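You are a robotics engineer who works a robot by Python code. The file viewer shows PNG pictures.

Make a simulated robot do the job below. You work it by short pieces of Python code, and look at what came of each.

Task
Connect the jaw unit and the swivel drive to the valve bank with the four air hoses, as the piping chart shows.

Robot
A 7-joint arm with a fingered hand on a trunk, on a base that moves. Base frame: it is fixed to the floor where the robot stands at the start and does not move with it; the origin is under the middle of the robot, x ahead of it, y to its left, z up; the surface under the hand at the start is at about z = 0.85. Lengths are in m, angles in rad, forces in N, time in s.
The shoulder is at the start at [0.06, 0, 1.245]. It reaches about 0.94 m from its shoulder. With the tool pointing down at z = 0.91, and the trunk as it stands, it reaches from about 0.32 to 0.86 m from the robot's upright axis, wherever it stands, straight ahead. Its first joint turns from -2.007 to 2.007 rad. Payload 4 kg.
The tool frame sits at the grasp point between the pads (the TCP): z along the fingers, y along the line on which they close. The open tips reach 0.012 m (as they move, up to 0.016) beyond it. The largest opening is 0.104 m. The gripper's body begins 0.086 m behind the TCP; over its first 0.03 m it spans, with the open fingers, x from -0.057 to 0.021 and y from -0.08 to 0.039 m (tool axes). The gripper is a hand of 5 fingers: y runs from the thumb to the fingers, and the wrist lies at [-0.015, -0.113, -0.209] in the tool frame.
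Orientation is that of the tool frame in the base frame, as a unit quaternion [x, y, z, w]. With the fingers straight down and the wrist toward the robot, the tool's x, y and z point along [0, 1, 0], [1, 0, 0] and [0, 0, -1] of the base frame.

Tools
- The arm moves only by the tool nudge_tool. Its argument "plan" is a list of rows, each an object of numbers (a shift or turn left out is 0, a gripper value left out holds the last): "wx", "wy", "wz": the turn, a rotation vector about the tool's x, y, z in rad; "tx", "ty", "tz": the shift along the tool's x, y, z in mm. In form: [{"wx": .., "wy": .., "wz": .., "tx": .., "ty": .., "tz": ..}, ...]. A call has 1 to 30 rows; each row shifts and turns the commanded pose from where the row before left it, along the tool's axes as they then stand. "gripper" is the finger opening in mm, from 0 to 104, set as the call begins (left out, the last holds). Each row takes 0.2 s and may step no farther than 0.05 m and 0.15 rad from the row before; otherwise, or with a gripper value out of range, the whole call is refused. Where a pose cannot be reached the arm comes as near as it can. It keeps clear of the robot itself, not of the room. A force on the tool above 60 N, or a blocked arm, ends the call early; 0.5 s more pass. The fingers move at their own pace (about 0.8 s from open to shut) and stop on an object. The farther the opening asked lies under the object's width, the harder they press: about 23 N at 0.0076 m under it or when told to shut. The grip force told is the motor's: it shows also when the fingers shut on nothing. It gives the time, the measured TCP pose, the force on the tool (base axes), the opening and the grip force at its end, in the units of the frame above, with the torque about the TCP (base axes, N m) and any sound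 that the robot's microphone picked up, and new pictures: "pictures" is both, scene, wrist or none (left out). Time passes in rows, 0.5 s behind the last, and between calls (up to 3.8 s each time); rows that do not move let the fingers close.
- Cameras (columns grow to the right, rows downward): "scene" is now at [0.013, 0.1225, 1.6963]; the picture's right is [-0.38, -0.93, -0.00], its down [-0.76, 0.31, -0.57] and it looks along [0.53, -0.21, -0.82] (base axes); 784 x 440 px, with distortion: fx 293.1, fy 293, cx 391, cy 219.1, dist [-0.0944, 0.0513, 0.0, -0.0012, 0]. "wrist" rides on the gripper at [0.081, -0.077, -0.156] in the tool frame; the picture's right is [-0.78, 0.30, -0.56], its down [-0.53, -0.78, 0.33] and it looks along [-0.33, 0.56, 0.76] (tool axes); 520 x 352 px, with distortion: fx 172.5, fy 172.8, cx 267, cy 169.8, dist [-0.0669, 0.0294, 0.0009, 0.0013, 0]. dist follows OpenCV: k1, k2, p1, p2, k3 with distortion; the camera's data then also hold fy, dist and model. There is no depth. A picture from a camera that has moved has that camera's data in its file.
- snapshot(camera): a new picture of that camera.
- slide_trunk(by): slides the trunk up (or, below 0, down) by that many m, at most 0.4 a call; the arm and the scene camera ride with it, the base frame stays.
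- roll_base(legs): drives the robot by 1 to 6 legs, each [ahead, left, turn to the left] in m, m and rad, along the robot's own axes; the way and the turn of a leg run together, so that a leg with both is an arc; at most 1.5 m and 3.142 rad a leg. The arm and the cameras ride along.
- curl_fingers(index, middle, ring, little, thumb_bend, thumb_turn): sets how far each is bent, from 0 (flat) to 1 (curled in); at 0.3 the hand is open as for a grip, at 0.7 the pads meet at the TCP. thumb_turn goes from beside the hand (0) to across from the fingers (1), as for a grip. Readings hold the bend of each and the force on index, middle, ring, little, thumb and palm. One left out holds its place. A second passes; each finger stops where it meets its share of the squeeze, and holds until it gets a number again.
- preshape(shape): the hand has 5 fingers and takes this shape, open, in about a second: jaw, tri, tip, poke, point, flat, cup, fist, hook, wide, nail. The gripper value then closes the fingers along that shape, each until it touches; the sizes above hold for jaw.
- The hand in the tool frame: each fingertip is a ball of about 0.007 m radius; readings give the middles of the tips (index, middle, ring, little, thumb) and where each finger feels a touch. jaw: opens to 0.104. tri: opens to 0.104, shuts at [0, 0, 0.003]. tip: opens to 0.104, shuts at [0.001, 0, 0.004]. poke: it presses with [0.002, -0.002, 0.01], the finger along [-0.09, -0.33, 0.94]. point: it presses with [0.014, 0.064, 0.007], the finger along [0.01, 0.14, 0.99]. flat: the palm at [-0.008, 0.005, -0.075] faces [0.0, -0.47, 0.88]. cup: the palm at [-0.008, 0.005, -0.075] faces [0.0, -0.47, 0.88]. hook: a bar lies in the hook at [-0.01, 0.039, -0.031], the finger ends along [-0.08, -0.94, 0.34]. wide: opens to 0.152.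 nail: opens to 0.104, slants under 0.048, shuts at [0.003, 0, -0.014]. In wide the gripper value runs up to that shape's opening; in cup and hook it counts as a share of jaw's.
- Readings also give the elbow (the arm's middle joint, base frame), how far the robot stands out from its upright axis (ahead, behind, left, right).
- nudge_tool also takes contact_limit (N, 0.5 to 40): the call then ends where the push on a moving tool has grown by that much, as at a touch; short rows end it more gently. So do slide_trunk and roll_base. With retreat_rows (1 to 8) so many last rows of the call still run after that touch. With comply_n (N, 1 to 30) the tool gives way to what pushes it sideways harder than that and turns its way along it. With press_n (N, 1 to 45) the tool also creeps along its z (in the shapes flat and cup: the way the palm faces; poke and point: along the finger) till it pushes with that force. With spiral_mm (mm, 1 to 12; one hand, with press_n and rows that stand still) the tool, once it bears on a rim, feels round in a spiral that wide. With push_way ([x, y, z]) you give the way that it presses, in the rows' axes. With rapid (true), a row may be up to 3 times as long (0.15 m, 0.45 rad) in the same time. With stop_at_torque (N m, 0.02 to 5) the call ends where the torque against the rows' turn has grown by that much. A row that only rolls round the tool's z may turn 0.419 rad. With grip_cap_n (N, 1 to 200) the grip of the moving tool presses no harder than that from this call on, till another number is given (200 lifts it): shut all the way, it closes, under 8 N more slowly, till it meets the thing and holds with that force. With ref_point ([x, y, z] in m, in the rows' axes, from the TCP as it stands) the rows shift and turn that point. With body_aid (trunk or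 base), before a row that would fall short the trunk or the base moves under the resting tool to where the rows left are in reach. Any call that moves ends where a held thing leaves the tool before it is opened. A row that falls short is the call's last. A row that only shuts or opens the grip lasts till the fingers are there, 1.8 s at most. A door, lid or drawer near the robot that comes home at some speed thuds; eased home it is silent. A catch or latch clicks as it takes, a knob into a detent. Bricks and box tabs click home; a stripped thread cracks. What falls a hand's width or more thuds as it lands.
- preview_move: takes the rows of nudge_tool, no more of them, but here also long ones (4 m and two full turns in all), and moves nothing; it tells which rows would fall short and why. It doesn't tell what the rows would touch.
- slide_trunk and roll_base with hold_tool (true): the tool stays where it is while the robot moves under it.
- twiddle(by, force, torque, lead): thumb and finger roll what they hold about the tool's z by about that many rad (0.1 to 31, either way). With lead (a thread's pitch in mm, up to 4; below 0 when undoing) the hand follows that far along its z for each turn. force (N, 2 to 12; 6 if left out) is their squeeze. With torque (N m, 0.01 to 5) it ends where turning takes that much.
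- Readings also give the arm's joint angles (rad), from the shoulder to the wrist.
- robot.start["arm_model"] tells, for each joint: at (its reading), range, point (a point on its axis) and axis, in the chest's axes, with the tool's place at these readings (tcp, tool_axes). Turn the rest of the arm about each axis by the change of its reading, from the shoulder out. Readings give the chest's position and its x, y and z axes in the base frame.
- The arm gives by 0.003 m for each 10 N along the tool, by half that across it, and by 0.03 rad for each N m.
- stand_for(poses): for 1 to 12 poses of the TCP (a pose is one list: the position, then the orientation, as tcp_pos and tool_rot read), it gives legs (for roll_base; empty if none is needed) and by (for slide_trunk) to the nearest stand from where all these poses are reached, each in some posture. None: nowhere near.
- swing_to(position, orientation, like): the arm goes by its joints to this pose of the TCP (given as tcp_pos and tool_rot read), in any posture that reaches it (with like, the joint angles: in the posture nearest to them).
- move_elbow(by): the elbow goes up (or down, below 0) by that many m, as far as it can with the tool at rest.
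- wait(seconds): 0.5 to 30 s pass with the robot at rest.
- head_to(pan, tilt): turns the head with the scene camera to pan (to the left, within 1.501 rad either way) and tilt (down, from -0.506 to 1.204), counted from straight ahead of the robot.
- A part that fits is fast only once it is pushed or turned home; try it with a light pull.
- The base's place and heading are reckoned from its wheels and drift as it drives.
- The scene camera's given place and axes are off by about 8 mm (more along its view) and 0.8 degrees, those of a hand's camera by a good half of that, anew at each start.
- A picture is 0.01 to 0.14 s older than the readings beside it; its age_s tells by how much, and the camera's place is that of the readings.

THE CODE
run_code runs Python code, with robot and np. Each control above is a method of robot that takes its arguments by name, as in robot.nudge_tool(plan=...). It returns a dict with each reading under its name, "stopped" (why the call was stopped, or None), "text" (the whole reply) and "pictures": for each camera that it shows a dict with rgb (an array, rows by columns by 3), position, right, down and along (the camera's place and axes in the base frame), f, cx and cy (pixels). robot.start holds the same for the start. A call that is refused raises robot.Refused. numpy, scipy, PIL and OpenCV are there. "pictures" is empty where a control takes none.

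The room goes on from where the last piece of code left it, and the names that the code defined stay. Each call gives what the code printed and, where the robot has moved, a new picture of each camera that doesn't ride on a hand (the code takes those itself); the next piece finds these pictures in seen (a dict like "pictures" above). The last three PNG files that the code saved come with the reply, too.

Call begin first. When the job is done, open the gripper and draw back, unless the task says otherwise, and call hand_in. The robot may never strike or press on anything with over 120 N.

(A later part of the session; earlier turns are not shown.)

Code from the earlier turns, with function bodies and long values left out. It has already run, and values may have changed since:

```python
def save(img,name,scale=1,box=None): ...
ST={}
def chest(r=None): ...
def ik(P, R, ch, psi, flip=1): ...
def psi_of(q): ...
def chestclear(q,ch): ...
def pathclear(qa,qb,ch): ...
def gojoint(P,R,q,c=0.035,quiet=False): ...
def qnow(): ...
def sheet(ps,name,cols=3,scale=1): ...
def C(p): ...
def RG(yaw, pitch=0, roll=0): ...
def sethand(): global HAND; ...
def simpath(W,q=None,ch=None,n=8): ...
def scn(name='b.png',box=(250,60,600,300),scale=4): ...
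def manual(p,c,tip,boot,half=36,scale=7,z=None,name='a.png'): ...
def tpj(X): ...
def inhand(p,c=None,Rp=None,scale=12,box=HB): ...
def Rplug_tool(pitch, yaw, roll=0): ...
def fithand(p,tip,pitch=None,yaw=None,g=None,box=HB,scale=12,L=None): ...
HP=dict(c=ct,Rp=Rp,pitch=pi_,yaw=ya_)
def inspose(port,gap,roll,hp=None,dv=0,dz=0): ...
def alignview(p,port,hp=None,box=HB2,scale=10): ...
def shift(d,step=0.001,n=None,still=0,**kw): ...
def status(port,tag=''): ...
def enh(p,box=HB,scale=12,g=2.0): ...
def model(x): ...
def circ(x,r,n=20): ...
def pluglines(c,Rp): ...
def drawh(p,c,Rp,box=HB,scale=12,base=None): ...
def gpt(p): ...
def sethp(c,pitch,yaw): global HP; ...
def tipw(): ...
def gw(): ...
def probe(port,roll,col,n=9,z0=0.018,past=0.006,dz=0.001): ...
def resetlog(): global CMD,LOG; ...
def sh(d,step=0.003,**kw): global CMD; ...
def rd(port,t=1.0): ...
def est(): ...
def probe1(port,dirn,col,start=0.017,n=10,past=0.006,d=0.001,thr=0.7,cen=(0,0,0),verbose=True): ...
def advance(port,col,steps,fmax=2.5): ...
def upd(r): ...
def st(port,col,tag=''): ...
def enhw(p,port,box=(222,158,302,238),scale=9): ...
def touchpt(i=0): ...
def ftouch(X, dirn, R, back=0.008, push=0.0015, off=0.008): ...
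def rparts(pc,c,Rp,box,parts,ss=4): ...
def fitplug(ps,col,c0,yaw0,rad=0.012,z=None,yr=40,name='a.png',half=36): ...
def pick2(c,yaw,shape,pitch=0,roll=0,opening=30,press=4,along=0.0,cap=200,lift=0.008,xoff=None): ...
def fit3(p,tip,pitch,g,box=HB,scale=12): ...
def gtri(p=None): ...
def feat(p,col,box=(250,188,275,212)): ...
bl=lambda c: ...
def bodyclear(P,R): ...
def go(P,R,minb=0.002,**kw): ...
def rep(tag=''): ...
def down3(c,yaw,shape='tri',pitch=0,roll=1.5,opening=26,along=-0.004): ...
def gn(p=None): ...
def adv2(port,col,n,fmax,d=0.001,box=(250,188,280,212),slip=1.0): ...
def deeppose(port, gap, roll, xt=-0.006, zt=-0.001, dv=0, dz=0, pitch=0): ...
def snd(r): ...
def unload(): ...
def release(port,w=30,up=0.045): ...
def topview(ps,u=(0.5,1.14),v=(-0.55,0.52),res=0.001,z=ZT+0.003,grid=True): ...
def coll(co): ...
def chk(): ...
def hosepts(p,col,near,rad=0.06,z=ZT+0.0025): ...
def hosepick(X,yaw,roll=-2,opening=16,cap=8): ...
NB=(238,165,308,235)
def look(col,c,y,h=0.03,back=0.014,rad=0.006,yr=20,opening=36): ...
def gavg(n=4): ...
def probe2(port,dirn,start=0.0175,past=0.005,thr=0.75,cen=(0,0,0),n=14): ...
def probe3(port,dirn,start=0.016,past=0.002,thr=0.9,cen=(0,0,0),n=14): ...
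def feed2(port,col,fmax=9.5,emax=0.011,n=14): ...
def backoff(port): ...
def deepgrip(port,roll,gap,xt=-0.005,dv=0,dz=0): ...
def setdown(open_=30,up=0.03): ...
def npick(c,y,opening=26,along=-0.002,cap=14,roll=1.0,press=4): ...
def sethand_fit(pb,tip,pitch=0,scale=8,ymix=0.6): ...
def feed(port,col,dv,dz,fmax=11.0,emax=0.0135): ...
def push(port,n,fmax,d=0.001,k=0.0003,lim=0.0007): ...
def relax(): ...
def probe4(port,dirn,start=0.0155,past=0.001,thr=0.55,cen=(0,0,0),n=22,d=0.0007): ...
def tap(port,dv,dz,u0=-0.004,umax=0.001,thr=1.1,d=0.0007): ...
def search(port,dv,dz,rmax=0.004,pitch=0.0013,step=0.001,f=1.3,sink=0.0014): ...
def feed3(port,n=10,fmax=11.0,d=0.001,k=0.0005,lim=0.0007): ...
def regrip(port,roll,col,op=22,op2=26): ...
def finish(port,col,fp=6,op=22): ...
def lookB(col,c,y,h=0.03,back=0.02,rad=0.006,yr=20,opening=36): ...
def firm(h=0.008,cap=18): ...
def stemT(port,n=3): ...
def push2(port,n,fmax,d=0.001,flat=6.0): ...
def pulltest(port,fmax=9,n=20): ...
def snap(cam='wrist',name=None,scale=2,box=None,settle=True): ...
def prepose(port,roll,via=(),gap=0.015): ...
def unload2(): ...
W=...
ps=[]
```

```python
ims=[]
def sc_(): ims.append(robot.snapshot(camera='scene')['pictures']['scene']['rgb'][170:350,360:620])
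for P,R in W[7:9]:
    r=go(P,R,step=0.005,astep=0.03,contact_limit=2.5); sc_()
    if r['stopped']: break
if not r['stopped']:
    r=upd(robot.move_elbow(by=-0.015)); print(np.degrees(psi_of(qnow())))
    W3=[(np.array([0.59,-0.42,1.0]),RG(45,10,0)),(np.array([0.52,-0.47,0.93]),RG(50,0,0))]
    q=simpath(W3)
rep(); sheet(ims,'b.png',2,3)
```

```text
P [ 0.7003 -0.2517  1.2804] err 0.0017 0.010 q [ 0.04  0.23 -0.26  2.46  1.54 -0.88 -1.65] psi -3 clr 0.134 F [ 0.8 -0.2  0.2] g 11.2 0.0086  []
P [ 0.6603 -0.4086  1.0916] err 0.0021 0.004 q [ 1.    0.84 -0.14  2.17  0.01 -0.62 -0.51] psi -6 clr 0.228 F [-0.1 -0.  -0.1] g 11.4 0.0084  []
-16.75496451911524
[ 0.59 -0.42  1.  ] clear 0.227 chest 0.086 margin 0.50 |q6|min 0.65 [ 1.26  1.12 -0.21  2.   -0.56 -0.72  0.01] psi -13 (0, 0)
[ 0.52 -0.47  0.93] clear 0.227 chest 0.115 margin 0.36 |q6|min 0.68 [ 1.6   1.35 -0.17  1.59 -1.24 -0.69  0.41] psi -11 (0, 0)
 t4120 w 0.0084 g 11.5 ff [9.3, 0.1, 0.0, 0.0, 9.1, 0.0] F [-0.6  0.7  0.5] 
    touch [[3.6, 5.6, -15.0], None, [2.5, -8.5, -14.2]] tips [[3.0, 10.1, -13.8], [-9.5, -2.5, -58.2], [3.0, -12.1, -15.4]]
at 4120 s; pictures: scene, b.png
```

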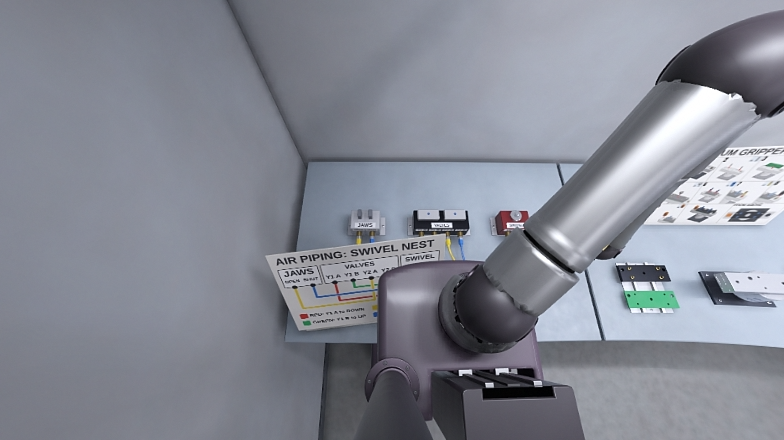

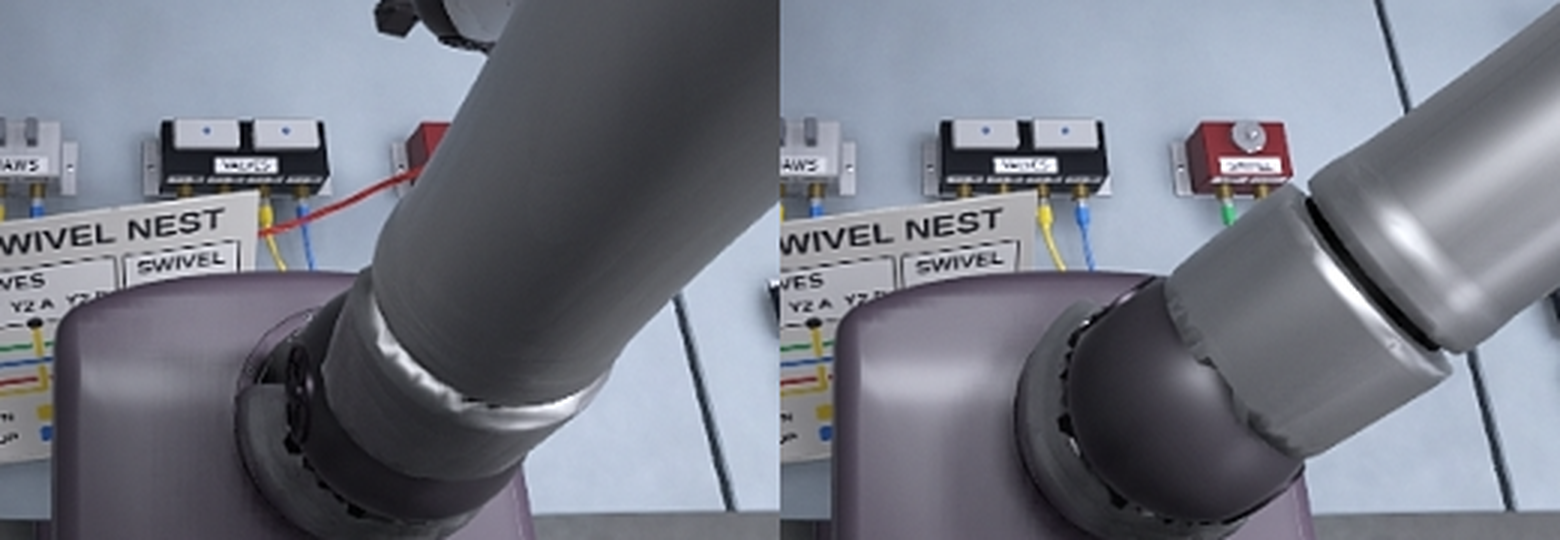

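```python
W3=[(np.array([0.64,-0.45,0.96]),RG(65,5,0)),(np.array([0.675,-0.43,0.89]),RG(100,0,0))]
q=simpath(W3)
for P,R in W3: r=go(P,R,step=0.008,astep=0.05)
setdown(open_=30,up=0.05); p=snap('wrist','w.png',2); rep(); print(qnow().round(2),np.degrees(psi_of(qnow())))
```

```text
[ 0.64 -0.45  0.96] clear 0.227 chest 0.093 margin 0.53 |q6|min 0.59 [ 1.4   1.25 -0.06  1.69 -1.14 -0.59  0.21] psi -4 (0, 31)
[ 0.675 -0.43   0.89 ] clear 0.227 chest 0.083 margin 0.55 |q6|min 0.60 [ 1.3   1.5  -0.16  1.29 -1.83 -0.83  0.5 ] psi -11 (0, 31)
P [ 0.6394 -0.4493  0.9592] err 0.0012 0.007 q [ 1.37  1.25 -0.1   1.7  -1.11 -0.62  0.2 ] psi -6 clr 0.228 F [-0.   0.1 -1. ] g 11.6 0.0083  []
P [ 0.6741 -0.4294  0.8906] err 0.0013 0.009 q [ 1.27  1.51 -0.2   1.29 -1.79 -0.87  0.49] psi -14 clr 0.226 F [-0.8  0.  -0.9] g 11.4 0.0083  []
 t4136 w 0.0305 g 0.0 ff [0.0, 0.0, 0.0, 0.1, 0.0, 0.1] F [-0.2  0.2  0.2] 
    touch [None, None, None] tips [[2.2, 22.2, -14.3], [-8.8, -2.9, -47.0], [2.1, -23.4, -13.8]]
[ 1.27  1.52 -0.21  1.27 -1.78 -0.88  0.5 ] -14.198820432383258
at 4136 s; pictures: scene, w.png
```

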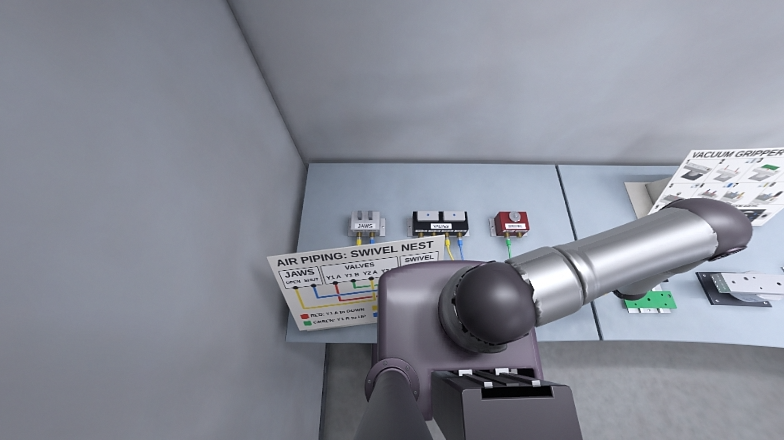

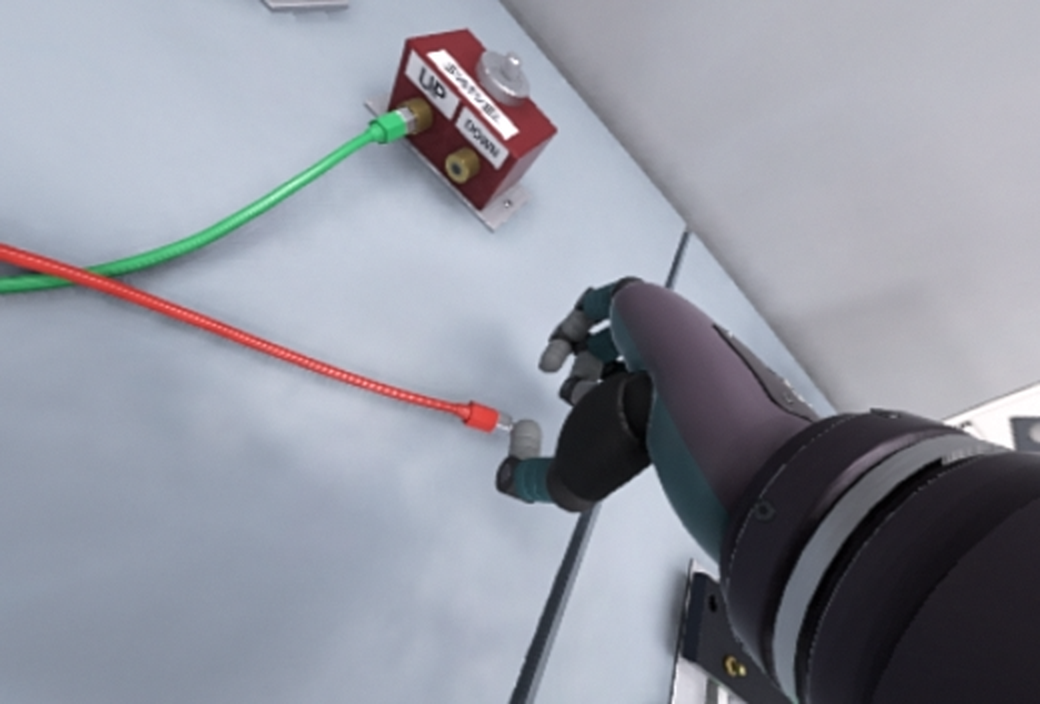

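```python
go(np.array([0.675,-0.42,0.99]),RG(100),step=0.02)
q=simpath([(np.array([0.675,-0.42,0.99]),RG(20))]); go(np.array([0.675,-0.42,0.99]),RG(20),step=0.02)
Pn=np.array([0.672,-0.42,0.99]); Rn=RG(-68); qt=ik(Pn,Rn,chest(),np.radians(18),-1); print(qt.round(2),pathclear(qnow(),qt,chest()))
r=gojoint(Pn,Rn,qt); go(np.array([0.665,-0.41,0.92]),Rn,step=0.015)
p=snap('wrist','w.png',2); c,y=fitplug([p],'red',np.array([0.671,-0.427]),-68,rad=0.012,yr=20,name='a.png')
```

```text
P [ 0.6767 -0.4185  0.9899] err 0.0023 0.003 q [ 1.24  1.26 -0.23  1.53 -1.8  -0.89  0.5 ] psi -14 clr 0.237 F [-0.2 -0.5 -0.6] g 0.0 0.0305  []
[ 0.675 -0.42   0.99 ] clear 0.237 chest 0.117 margin 0.65 |q6|min 0.58 [ 1.03  1.18 -0.15  1.91 -0.06 -0.58  0.24] psi -10 (0, 24)
P [ 0.6753 -0.4202  0.9898] err 0.0004 0.002 q [ 1.    1.18 -0.19  1.91 -0.09 -0.58  0.3 ] psi -12 clr 0.234 F [0.3 0.  0.3] g 0.1 0.0305  []
[ 1.14  1.27  0.3   1.52  1.92 -1.01 -0.38] [0.2345 0.1438 0.1165]
swing to [ 1.14  1.27  0.3   1.52  1.92 -1.01 -0.38] clear chart/wall, table, chest [0.234 0.144 0.117]
t 4146.5 P [ 0.672  -0.4206  0.9894] x [ 0.38 -0.93 -0.  ] z [-0. -0. -1.] F [ 0.1  0.3 -1. ] w 0.0306 g 0.0 stop None
   q [1.14, 1.272, 0.297, 1.522, 1.92, -1.016, -0.375] elbow [ 0.63  -0.303  1.516] ff [0.0, 0.1, 0.0, 0.0, 0.1, 0.0] {}
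P [ 0.6652 -0.4107  0.9209] err 0.0012 0.003 q [ 1.11  1.44  0.26  1.43  1.86 -0.95 -0.3 ] psi 17 clr 0.234 F [0.4 0.2 0.4] g 0.0 0.0306  []
red fit [ 0.666  -0.4268  0.8578] yaw -69.3 cost -181
at 4148 s; pictures: scene, w.png, a.png
```

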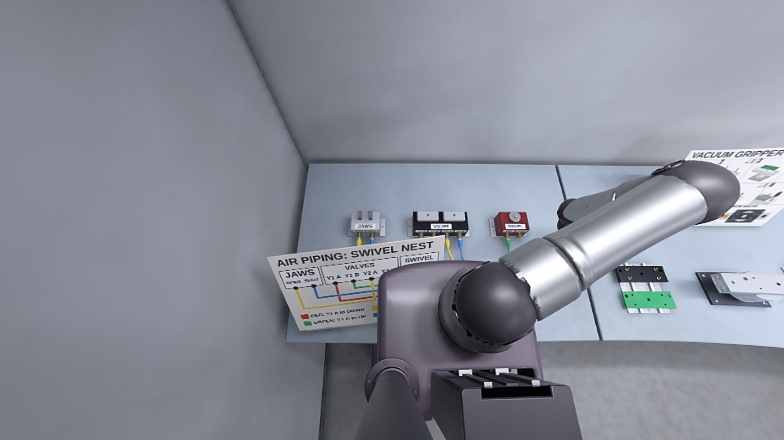

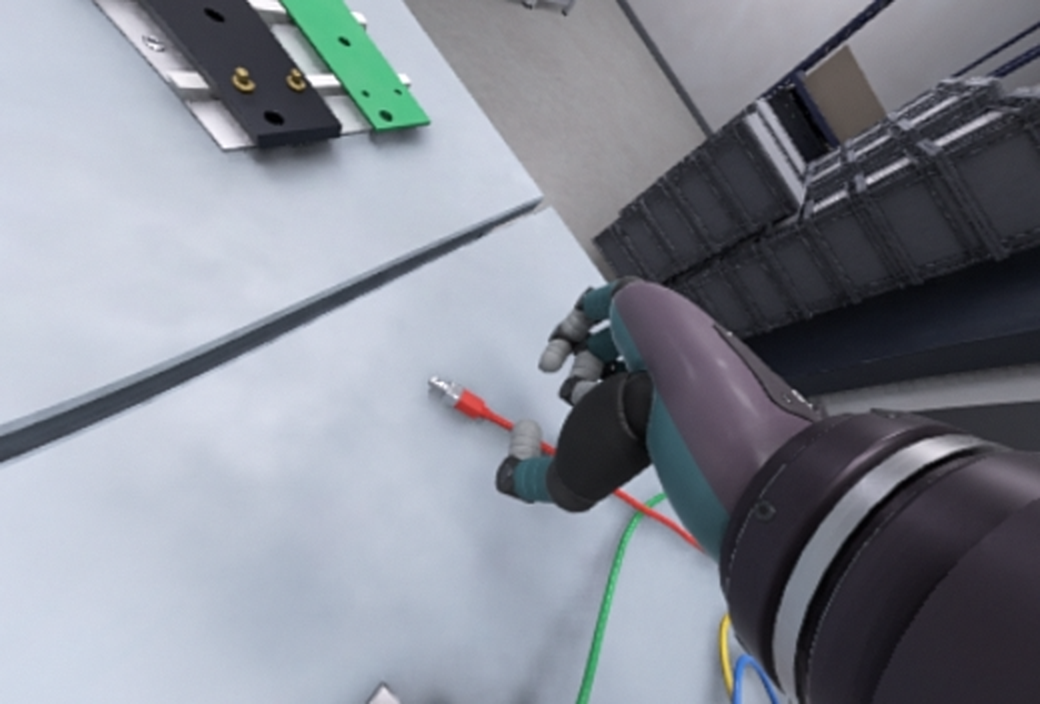

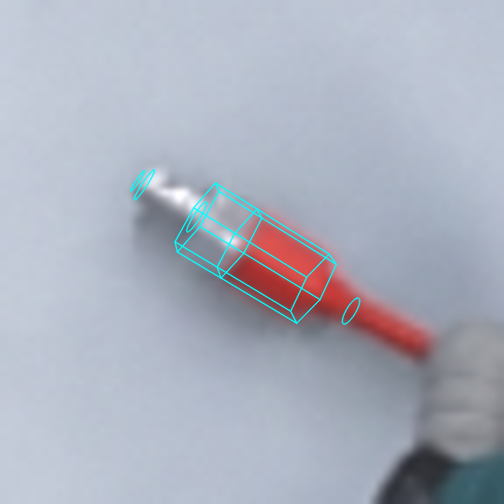

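```python
p,c,y=look('red',c,y,opening=32); firm.__defaults__=(0.008,16)
pa,pb=npick(c,y,opening=25,along=-0.004,roll=0.5,press=3.5,cap=13)
```

```text
P [ 0.6598 -0.4093  0.8707] err 0.0039 0.006 q [ 1.11  1.57  0.24  1.31  1.86 -0.94 -0.3 ] psi 17 clr 0.228 F [ 0.2 -0.1  0.2] g 0.0 0.0323  []
red fit [ 0.6683 -0.4265  0.8578] yaw -68.0 cost -267
P [ 0.6669 -0.4206  0.8637] err 0.0009 0.006 q [ 1.11  1.6   0.25  1.25  1.86 -0.93 -0.34] psi 18 clr 0.227 F [-0.1  0.4 -0.1] g 0.0 0.0255  []
down t4162 w 0.0258 g 0.1 ff [4.1, 0.1, 0.0, 0.0, 0.0, 0.0] F [0.2 0.  2.6] 
    touch [[5.9, 15.3, -7.2], None, None] tips [[2.1, 18.9, -14.0], [-8.7, -4.5, -47.7], [1.1, -21.9, -14.9]]
shut t4164 w 0.0115 g 5.2 ff [6.8, 0.0, 0.1, 0.1, 5.5, 0.1] F [-0.1  0.2  3. ] 
    touch [[4.7, 10.0, -11.5], None, [2.9, -8.5, -12.8]] tips [[3.9, 11.9, -13.4], [-8.3, -2.8, -56.6], [2.9, -14.2, -15.6]]
firm 15.7 [13.4, 0.1, 0.0, 0.0, 13.3, 0.1] [[0.0039, 0.0068, -0.0149], None, None, None, [0.0031, -0.0087, -0.0138]] [0.0035, 0.0104, -0.0134] [0.0031, -0.0131, -0.0147]
firm t4168 w 0.0086 g 13.0 ff [12.7, 0.1, 0.0, 0.1, 12.6, 0.1] F [ 0.   0.1 -0.2] 
    touch [[3.4, 6.4, -14.7], None, [2.8, -8.8, -13.9]] tips [[3.0, 10.8, -13.6], [-8.3, -2.5, -57.9], [3.2, -14.0, -14.7]]
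at 4168 s; pictures: scene, c.png, a.png
```

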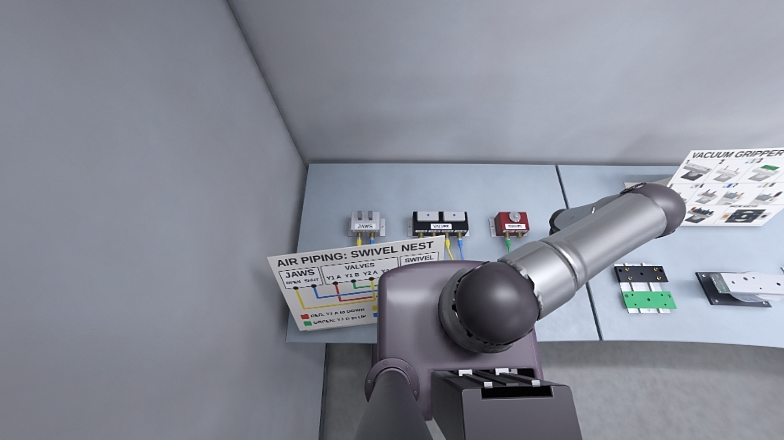

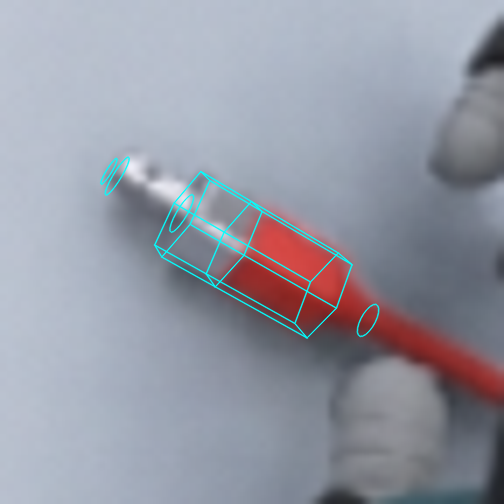

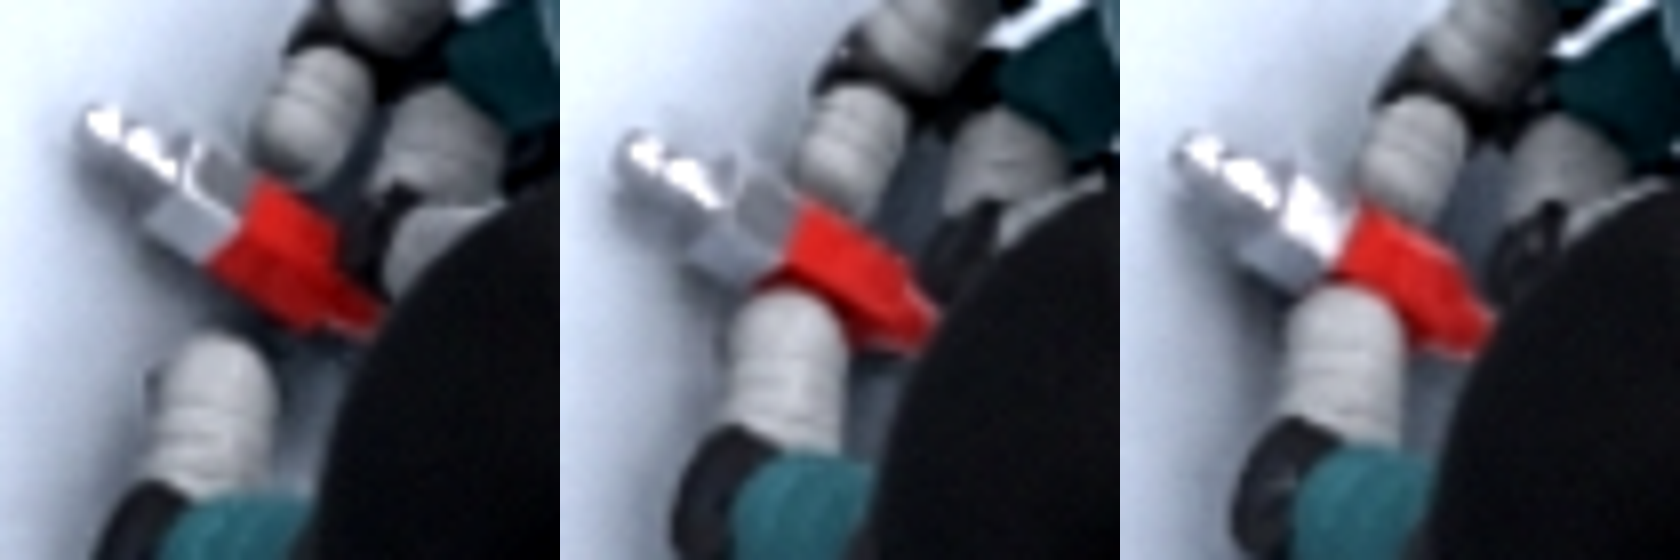

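```python
sethand_fit(pb,(60,150)); save(drawh(pb,HP['c'],HP['Rp'],NB,8),'a.png')
port='DOWN'; ROLL=25
W=[(np.array([0.66,-0.41,0.875]),RG(-50)),(np.array([0.68,-0.36,0.875]),RG(-5,0,5)),(np.array([0.71,-0.315,0.877]),RG(0,0,20)),inspose(port,0.012,ROLL)]
q=simpath(W)
P2,R2=deeppose(port,0.006,ROLL,xt=-0.0115); simpath([(P2+R2@[0,0,-0.04],R2),(P2,R2),(P2+[0.02,0,0],R2)],q=q)
for ps in (10,20,30,40):
    qq=ik(*inspose(port,0.012,ROLL),chest(),np.radians(ps),-1); print(ps,qq.round(2),'%.3f'%chestclear(qq,chest()))
```

```text
pitch 0.0 yaw -2.1 ahead 0.0023 tip [ 0.0331 -0.0027 -0.0146]
[ 0.0033 -0.0015 -0.0146] [ 0.0056 -0.0018 -0.0146] -1.8872080918240346
[ 0.66  -0.41   0.875] clear 0.225 chest 0.049 margin 0.86 |q6|min 0.78 [ 1.04  1.53  0.14  1.45  1.6  -0.78 -0.26] psi 10 (2, 24)
[ 0.68  -0.36   0.875] clear 0.226 chest 0.070 margin 0.92 |q6|min 0.62 [ 1.    1.48  0.03  1.74  0.64 -0.64  0.04] psi 3 (2, 24)
[ 0.71  -0.315  0.877] clear 0.229 chest 0.079 margin 0.92 |q6|min 0.31 [ 0.97  1.42  0.03  1.71  0.69 -0.31 -0.08] psi 2 (2, 24)
[ 0.7343 -0.2967  0.8732] clear 0.224 chest 0.088 margin 0.95 |q6|min 0.13 [ 0.83  1.43 -0.06  1.66  0.86 -0.13 -0.08] psi -4 (2, 24)
[ 0.7478 -0.3192  0.9219] clear 0.224 chest 0.094 margin 0.96 |q6|min 0.01 [ 0.77  1.31 -0.15  1.69  0.88 -0.01 -0.09] psi -10 (2, 24)
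[ 0.7479 -0.3023  0.8857] clear 0.224 chest 0.098 margin 0.97 |q6|min 0.02 [ 0.8   1.4  -0.08  1.65  0.87 -0.09 -0.09] psi -6 (2, 24)
[ 0.7679 -0.3023  0.8857] clear 0.220 chest 0.098 margin 1.01 |q6|min 0.02 [ 0.71  1.41 -0.14  1.61  0.92 -0.02 -0.06] psi -10 (3, 24)
10 [ 1.01  1.44  0.14  1.66  1.16 -0.29 -0.56] 0.086
20 [ 1.14  1.46  0.27  1.66  1.18 -0.41 -0.71] 0.084
30 [ 1.26  1.5   0.4   1.66  1.16 -0.53 -0.82] 0.081
40 [ 1.38  1.56  0.52  1.66  1.12 -0.64 -0.91] 0.074
at 4170 s; pictures: scene, a.png
```

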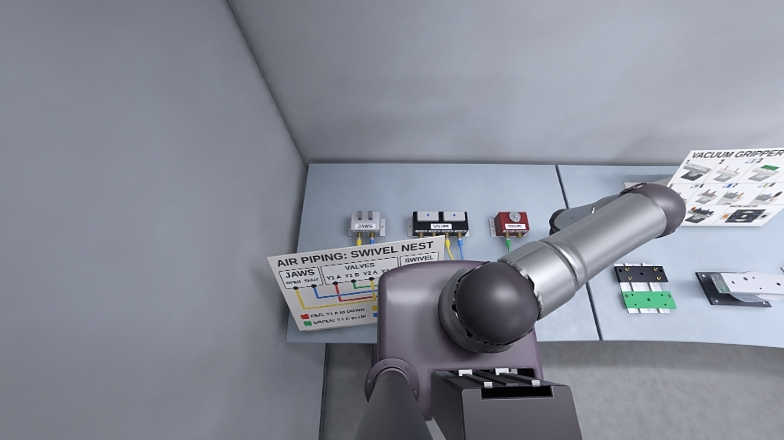

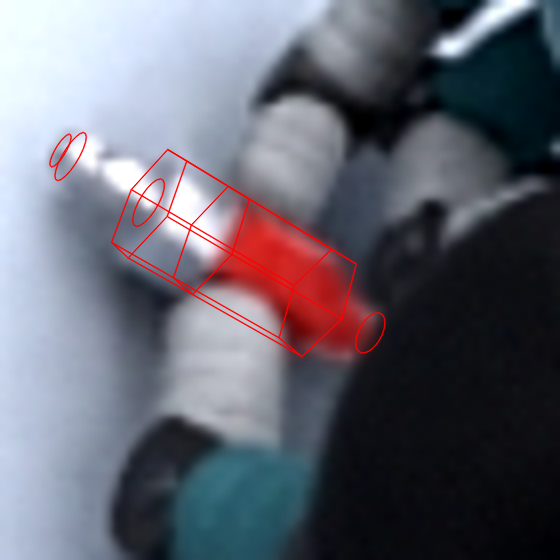

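```python
go(*W[0],step=0.008,astep=0.05)
for k in range(5):
    if np.degrees(psi_of(qnow()))>31: break
    r=upd(robot.move_elbow(by=-0.02)); print(r['stopped'],np.degrees(psi_of(qnow())),chestclear(qnow(),chest()))
q=simpath(W[1:]); simpath([(P2+R2@[0,0,-0.04],R2),(P2,R2),(P2+[0.02,0,0],R2)],q=q); rep()
```

```text
P [ 0.6582 -0.4092  0.8753] err 0.0020 0.006 q [ 1.04  1.52  0.14  1.46  1.6  -0.78 -0.26] psi 10 clr 0.228 F [ 0.2  1.1 -1. ] g 12.7 0.0081  []
None 28.185927323770755 0.0670065417909241
None 33.82153224121884 0.07928286079856517
[ 0.68  -0.36   0.875] clear 0.214 chest 0.082 margin 0.64 |q6|min 0.83 [ 1.32  1.45  0.33  1.81  0.68 -0.83 -0.35] psi 26 (0, 24)
[ 0.71  -0.315  0.877] clear 0.214 chest 0.095 margin 0.64 |q6|min 0.52 [ 1.26  1.38  0.32  1.79  0.95 -0.52 -0.61] psi 23 (0, 24)
[ 0.7343 -0.2967  0.8732] clear 0.214 chest 0.101 margin 0.71 |q6|min 0.43 [ 1.17  1.38  0.3   1.73  1.23 -0.43 -0.76] psi 21 (1, 24)
[ 0.7478 -0.3192  0.9219] clear 0.214 chest 0.105 margin 0.78 |q6|min 0.39 [ 1.17  1.25  0.31  1.75  1.47 -0.39 -1.01] psi 19 (0, 24)
[ 0.7479 -0.3023  0.8857] clear 0.214 chest 0.107 margin 0.79 |q6|min 0.39 [ 1.15  1.35  0.3   1.72  1.3  -0.4  -0.83] psi 20 (0, 24)
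[ 0.7679 -0.3023  0.8857] clear 0.213 chest 0.105 margin 0.81 |q6|min 0.40 [ 1.11  1.35  0.31  1.68  1.39 -0.41 -0.9 ] psi 21 (1, 24)
 t4174 w 0.0081 g 12.8 ff [11.7, 0.0, 0.0, 0.0, 11.7, 0.1] F [ 0.2 -0.5  0.2] 
    touch [[3.2, 5.9, -14.4], None, [3.4, -8.3, -14.4]] tips [[3.0, 10.8, -13.6], [-8.3, -2.5, -57.9], [2.4, -13.6, -15.2]]
at 4174 s; pictures: scene
```

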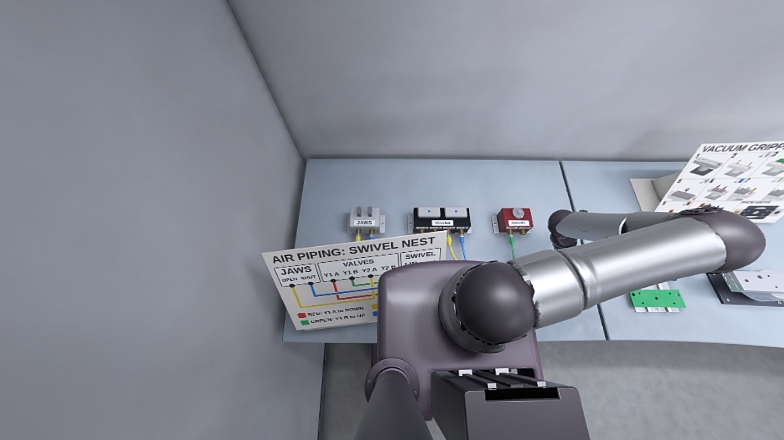

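```python
print(chest()[0],ST['r']['trunk travel left (down, up)'])
for P,R in W[1:3]: go(P,R,step=0.008,astep=0.05)
p=prepose(port,ROLL,gap=0.012); print(chest()[0])
```

```text
[ 0.4287 -0.0021  1.3799] [-0.991, -0.001]
P [ 0.6812 -0.3595  0.8724] err 0.0029 0.003 q [ 1.31  1.46  0.32  1.8   0.68 -0.83 -0.34] psi 25 clr 0.217 F [ 0.1 -0.2 -0.6] g 13.0 0.0081  []
P [ 0.7094 -0.3152  0.8784] err 0.0015 0.004 q [ 1.25  1.41  0.31  1.76  0.94 -0.51 -0.6 ] psi 23 clr 0.223 F [ 0.1 -0.4 -0.8] g 12.8 0.008  []
P [ 0.7341 -0.2971  0.875 ] err 0.0018 0.009 q [ 1.17  1.42  0.29  1.7   1.18 -0.42 -0.71] psi 21 clr 0.222 F [ 0.  -0.5 -0.6] g 13.1 0.008  []
 t4187 w 0.0081 g 13.0 ff [11.8, 0.1, 0.0, 0.1, 11.6, 0.1] F [ 0.2  0.1 -0.4] 
    touch [[3.9, 6.3, -14.4], None, [2.5, -8.6, -14.2]] tips [[5.0, 9.7, -14.7], [-8.3, -2.5, -57.9], [1.7, -12.6, -14.9]]
[-0.0117 -0.0005 -0.0004]
[ 0.4292 -0.0014  1.393 ]
at 4187 s; pictures: scene, w.png, a.png
```

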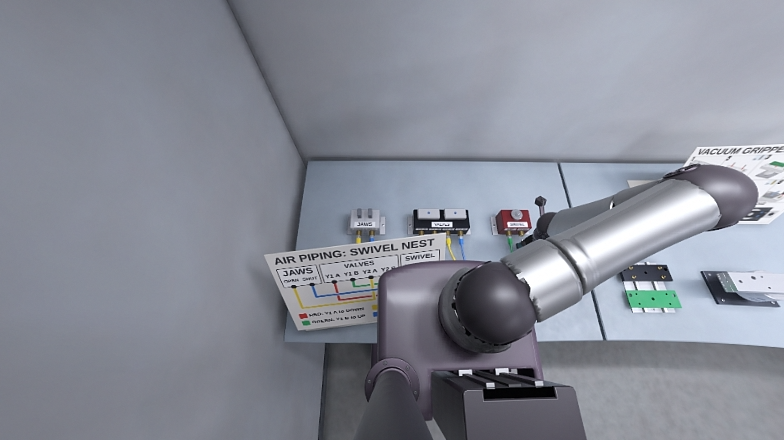

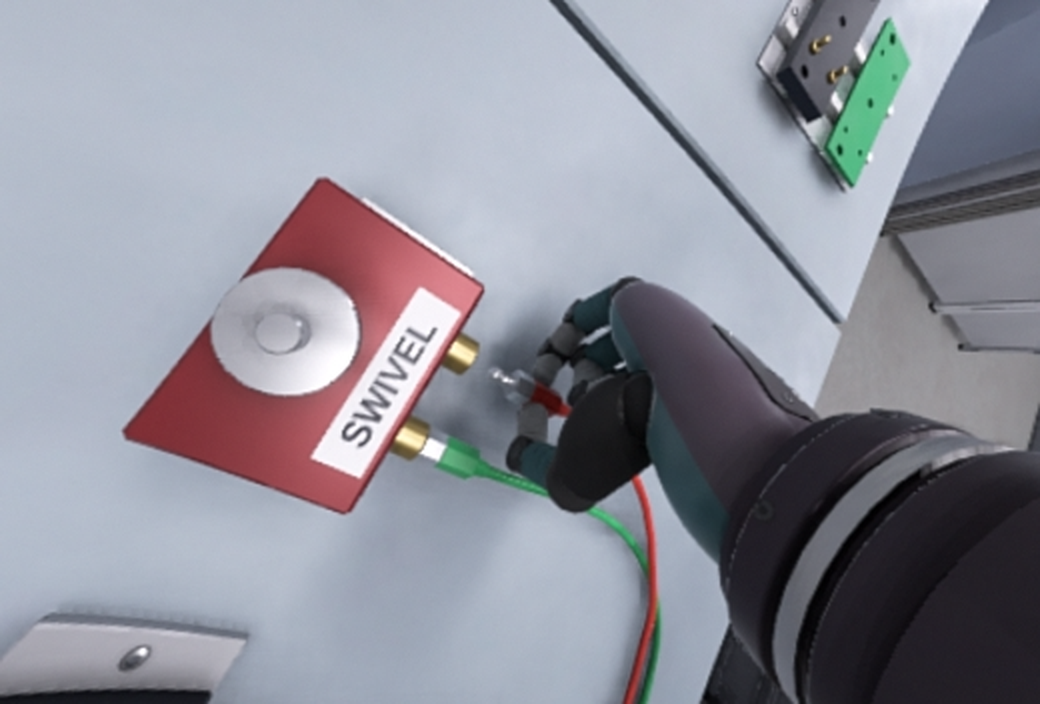

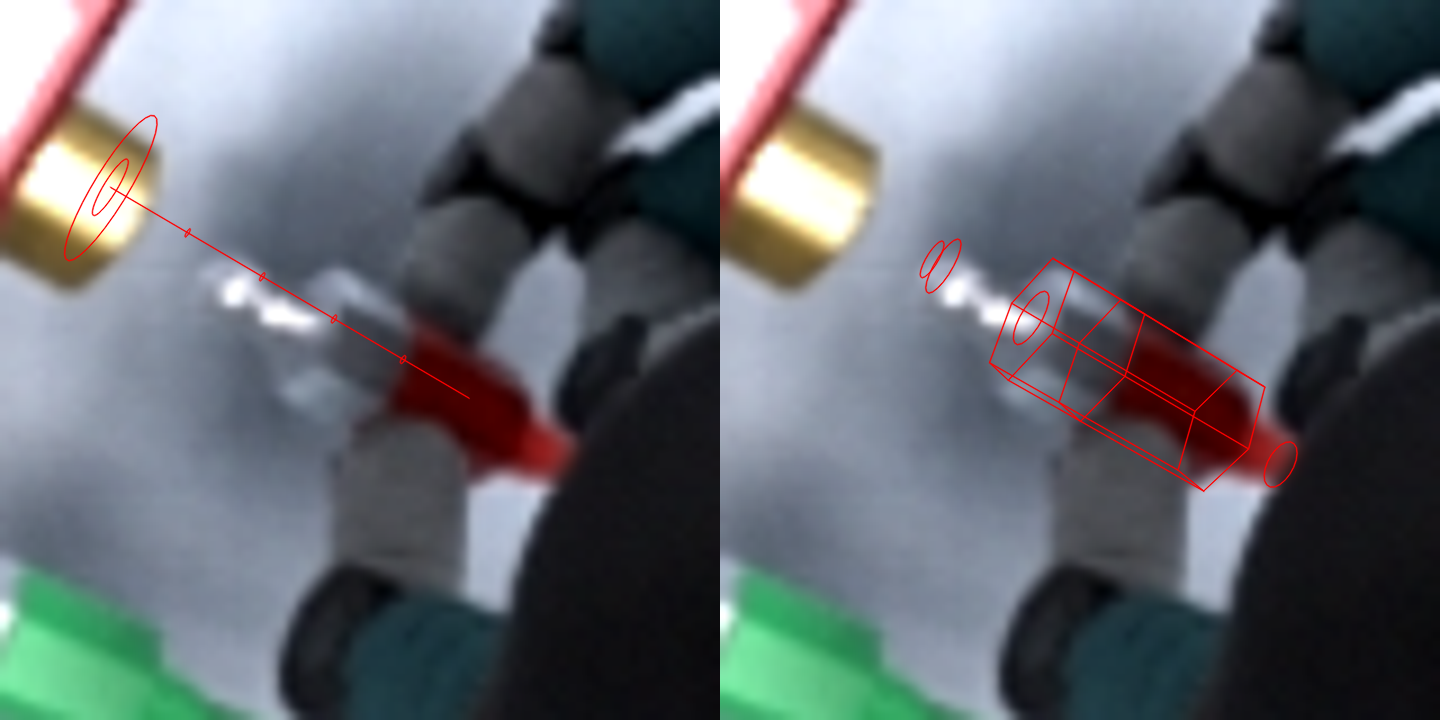

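```python
ct=probe4(port,[0,0,1],start=0.0145,past=0.003,n=18,d=0.0005,cen=(0,-0.001,0)); print('top',ct); rep()
cr=probe4(port,[0,-1,0],start=0.0165,past=0.003,n=18,d=0.0005,cen=(0,0,np.clip(ct-0.0125,-0.004,0.002))); print('right',cr); rep()
p=snap(); save(drawh(p,HP['c'],HP['Rp'],(222,155,302,235),9),'a.png')
```

```text
14.6:-0.04 14.1:0.02 13.6:0.02 13.1:0.05 12.6:-0.11 12.1:0.18 11.6:0.10 11.1:0.91
top 0.01340554762140851
 t4229 w 0.0088 g 12.9 ff [10.7, 0.0, 0.1, 0.1, 10.5, 0.1] F [ 0.3  0.9 -1.3] 
    touch [[3.0, 5.6, -13.4], None, [3.3, -7.5, -14.5]] tips [[5.1, 9.6, -13.2], [-8.3, -2.5, -57.9], [3.3, -14.1, -14.9]]
   17.1:-0.16 16.6:-0.10 16.1:-0.18 15.6:-0.26 15.1:-0.19 14.6:-0.17 14.1:-0.04 13.6:0.03 13.1:0.04 12.6:-0.23 12.1:0.05 11.6:0.08 11.1:-0.03 10.6:0.17 10.1:0.65
right 0.010996574780667265
 t4286 w 0.0088 g 13.1 ff [12.1, 0.0, 0.0, 0.0, 11.9, 0.0] F [-0.2 -0.1 -0.1] 
    touch [[1.6, 5.8, -13.8], None, [3.1, -8.3, -14.4]] tips [[3.0, 10.5, -14.1], [-8.3, -2.5, -57.9], [2.7, -13.0, -14.9]]
at 4287 s; pictures: scene, a.png
```

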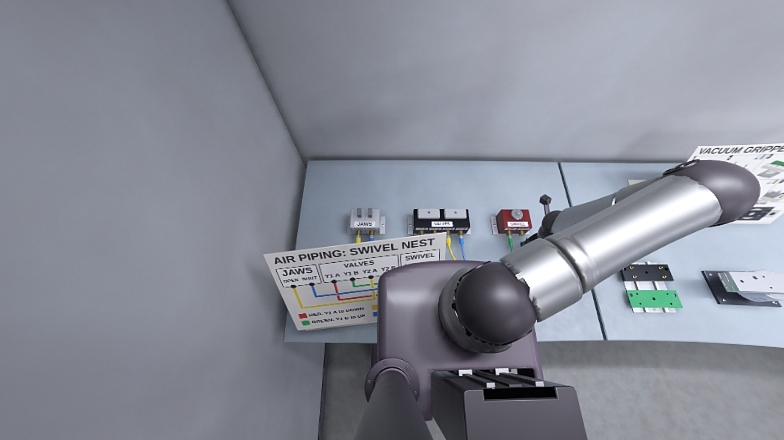

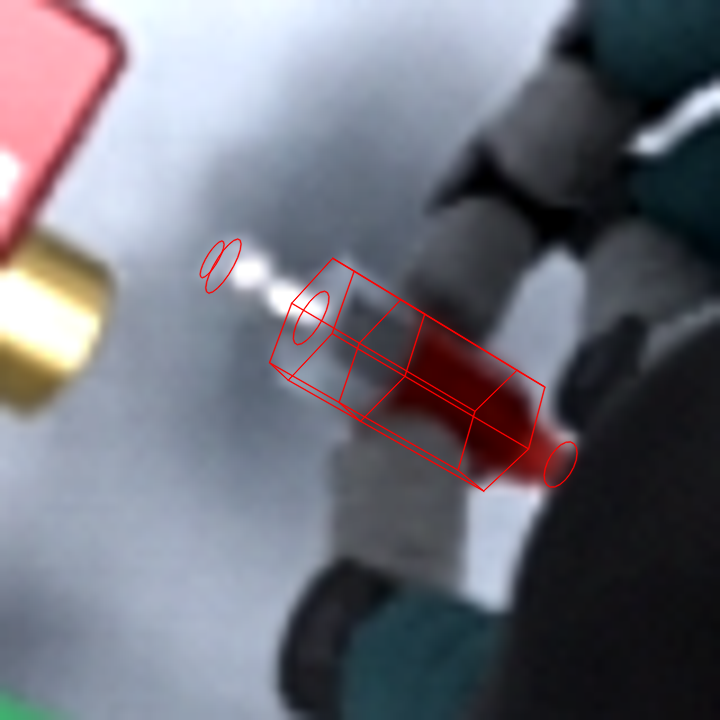

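```python
sh([0,0.0019-est()[1],-0.0005-est()[2]]); rd(port,1); ok=feed(port,'red',0.0019,-0.0005); print(ok); rep()
```

```text
[-4.   1.9 -0.5] F [ 0.4 -0.  -0.2] 0.0088 [3.  2.7]
[-3.   1.9 -0.5] F [ 0.  -0.2  0.1] 0.0088 [3.  2.7]
[-2.   1.9 -0.5] F [-0.2  0.1 -0.2] 0.0088 [3.  2.7]
[-1.   1.9 -0.5] F [-0.2  0.2 -0.3] 0.0083 [4.  3.1]
[ 0.   1.9 -0.5] F [ 0.3  0.2 -0.1] 0.0083 [4.  3.1]
[ 1.   1.9 -0.5] F [-0.  -0.2 -0.2] 0.0082 [4.  3.8]
[ 2.   1.9 -0.5] F [-0.2 -0.3 -0.2] 0.0082 [4.  3.8]
[ 3.   1.8 -0.6] F [ 0.1  0.4 -0.1] 0.0082 [4.  3.8]
[ 4.   1.8 -0.6] F [-1.  -0.1 -0.2] 0.0082 [4.  3.8]
[ 5.   1.8 -0.5] F [-2.7 -0.2  0. ] 0.0082 [4.  1.7]
[ 6.   1.8 -0.6] F [-3.3 -0.1 -0. ] 0.0082 [4.  1.7]
[ 7.   1.8 -0.6] F [-3.9 -0.7 -0.4] 0.0082 [4.  1.7]
[ 8.   1.4 -0.6] F [-4.3 -0.4 -0.1] 0.0083 [4.  1.7]
[ 9.   1.4 -0.5] F [-5.5 -0.1 -0.3] 0.0083 [4.  1.7]
[10.   1.4 -0.5] F [-3.9 -0.1  0.1] 0.0083 [4.  1.7]
[11.   1.3 -0.5] F [-5.   0.2  0.1] 0.0083 [4.  1.7]
[12.   1.3 -0.6] F [-6.7  0.5  0.1] 0.0083 [3.2 3.3]
[13.   1.3 -0.6] F [-8.3  0.2  0.1] 0.0083 [3.2 3.3]
[14.   1.3 -0.6] F [-9.2  0.4  0.8] 0.0083 [3.2 2.3]
True
 t4317 w 0.0083 g 12.5 ff [11.3, 0.1, 0.1, 0.0, 12.2, 0.0] F [-9.2  0.4  0.8] 
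    touch [[3.1, 6.6, -14.3], None, [3.3, -8.7, -14.1]] tips [[3.2, 9.8, -14.2], [-8.3, -2.5, -57.9], [2.3, -13.4, -15.7]]
at 4317 s; pictures: scene, a.png
```

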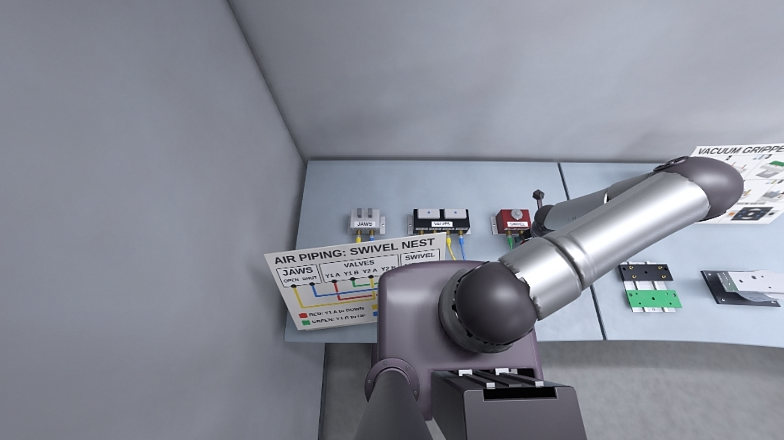

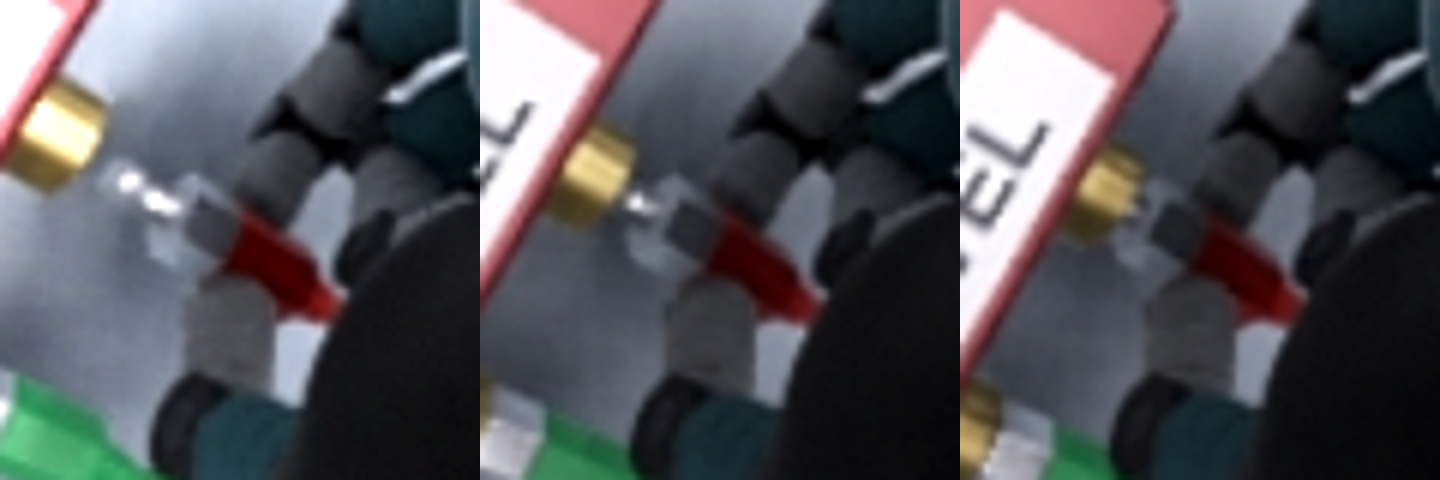

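```python
backoff(port); pa=regrip(port,ROLL,'red',op=24,op2=26); rep()
```

```text
unloaded [-1.2 -0.  -0.1]
open t4321 w 0.0238 g 0.1 ff [0.0, 0.0, 0.1, 0.0, 0.1, 0.0] F [ 0.   0.1 -0.2] 
    touch [None, None, None] tips [[1.4, 18.8, -15.3], [-8.0, -2.9, -46.5], [1.6, -20.2, -15.2]]
P [ 0.7519 -0.317   0.9177] err 0.0015 0.000 q [ 1.14  1.29  0.29  1.72  1.48 -0.4  -0.98] psi 19 clr 0.222 F [-0.1  0.6 -0.3] g 0.0 0.0239  []
P [ 0.755  -0.3168  0.9151] err 0.0012 0.008 q [ 1.14  1.3   0.29  1.72  1.42 -0.38 -0.94] psi 19 clr 0.222 F [-0.6  0.3  0.4] g 0.1 0.0267  []
 t4328 w 0.0267 g 0.0 ff [0.0, 0.0, 0.0, 0.0, 0.1, 0.0] F [0.1 0.2 0.4] 
    touch [None, None, None] tips [[8.0, 20.2, 3.9], [-9.4, 20.0, 3.7], [0.4, -20.5, 3.2]]
at 4328 s; pictures: scene, w.png, a.png
```

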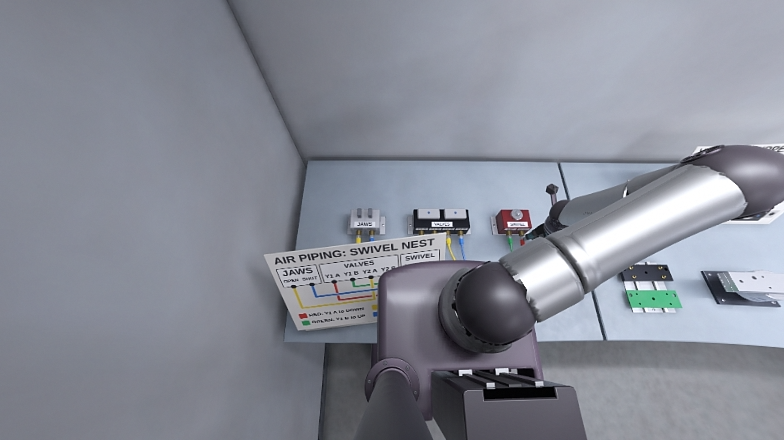

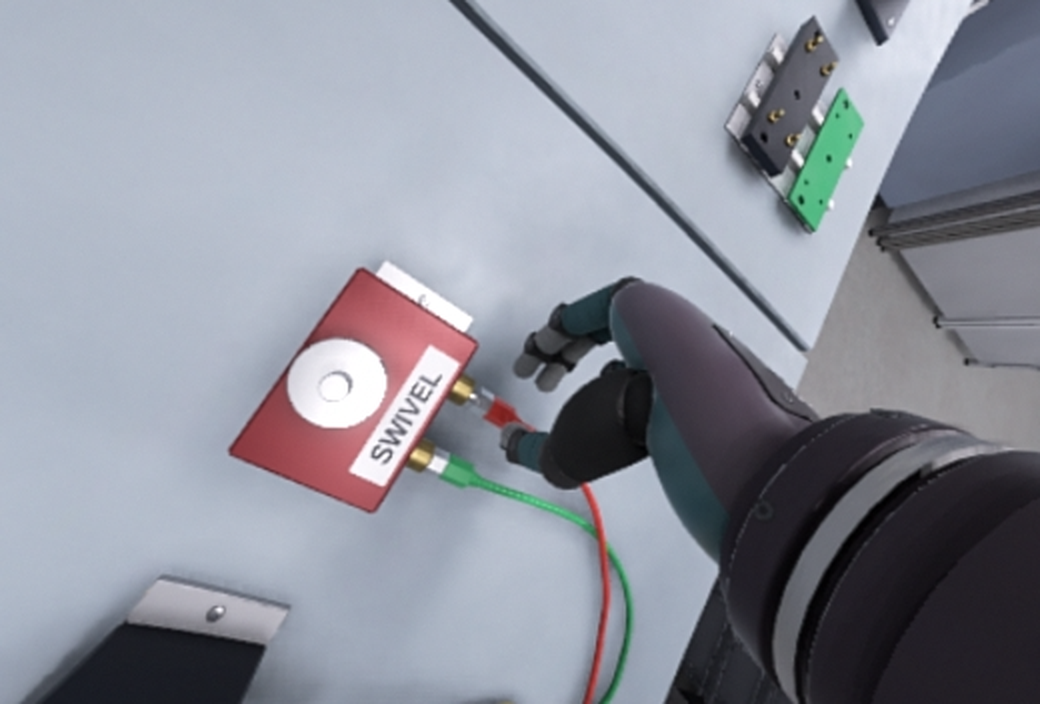

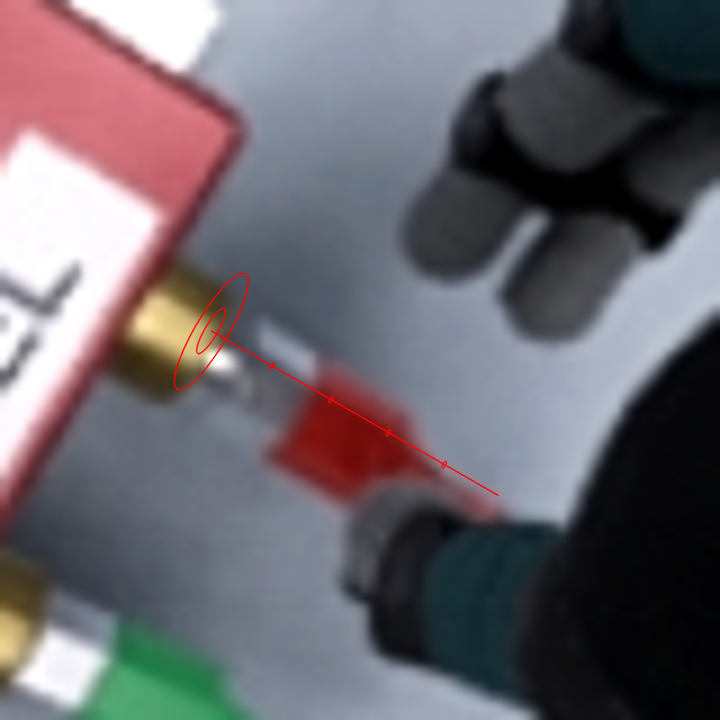

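```python
deepgrip(port,ROLL,0.0055,-0.0115,dz=0.0003,dv=0.0015); unload(); print(stemT(port))
```

```text
P [ 0.7477 -0.3011  0.8848] err 0.0014 0.003 q [ 1.13  1.38  0.28  1.7   1.25 -0.39 -0.78] psi 20 clr 0.221 F [-0.3  0.2  0.5] g 0.1 0.0267  []
soft t4336 w 0.0083 g 7.6 ff [4.4, 1.4, 0.0, 0.0, 5.1, 0.0] F [-0.2 -0.6  0. ] 
    touch [[10.4, 4.3, 3.1], [-7.7, -0.4, 0.6], [-0.2, -10.0, 2.3]] tips [[9.2, 9.3, 4.2], [-7.9, 6.5, 3.1], [-0.4, -13.7, 2.0]]
firm t4338 w 0.0042 g 20.1 ff [9.7, 4.8, 0.1, 0.1, 16.4, 0.1] F [ 0.1 -0.8  0.1] 
    touch [[6.9, 4.1, 2.2], [-9.1, -0.1, 0.7], [0.3, -10.6, 1.0]] tips [[7.0, 8.5, 5.5], [-10.2, 4.0, 1.3], [-0.3, -12.8, 1.3]]
unloaded [ 0.1 -0.8  0.1]
(array([-0.5009, -1.2314, -0.28  ]), array([-0.0133,  0.0614,  0.0126]))
at 4340 s; pictures: scene, b.png
```

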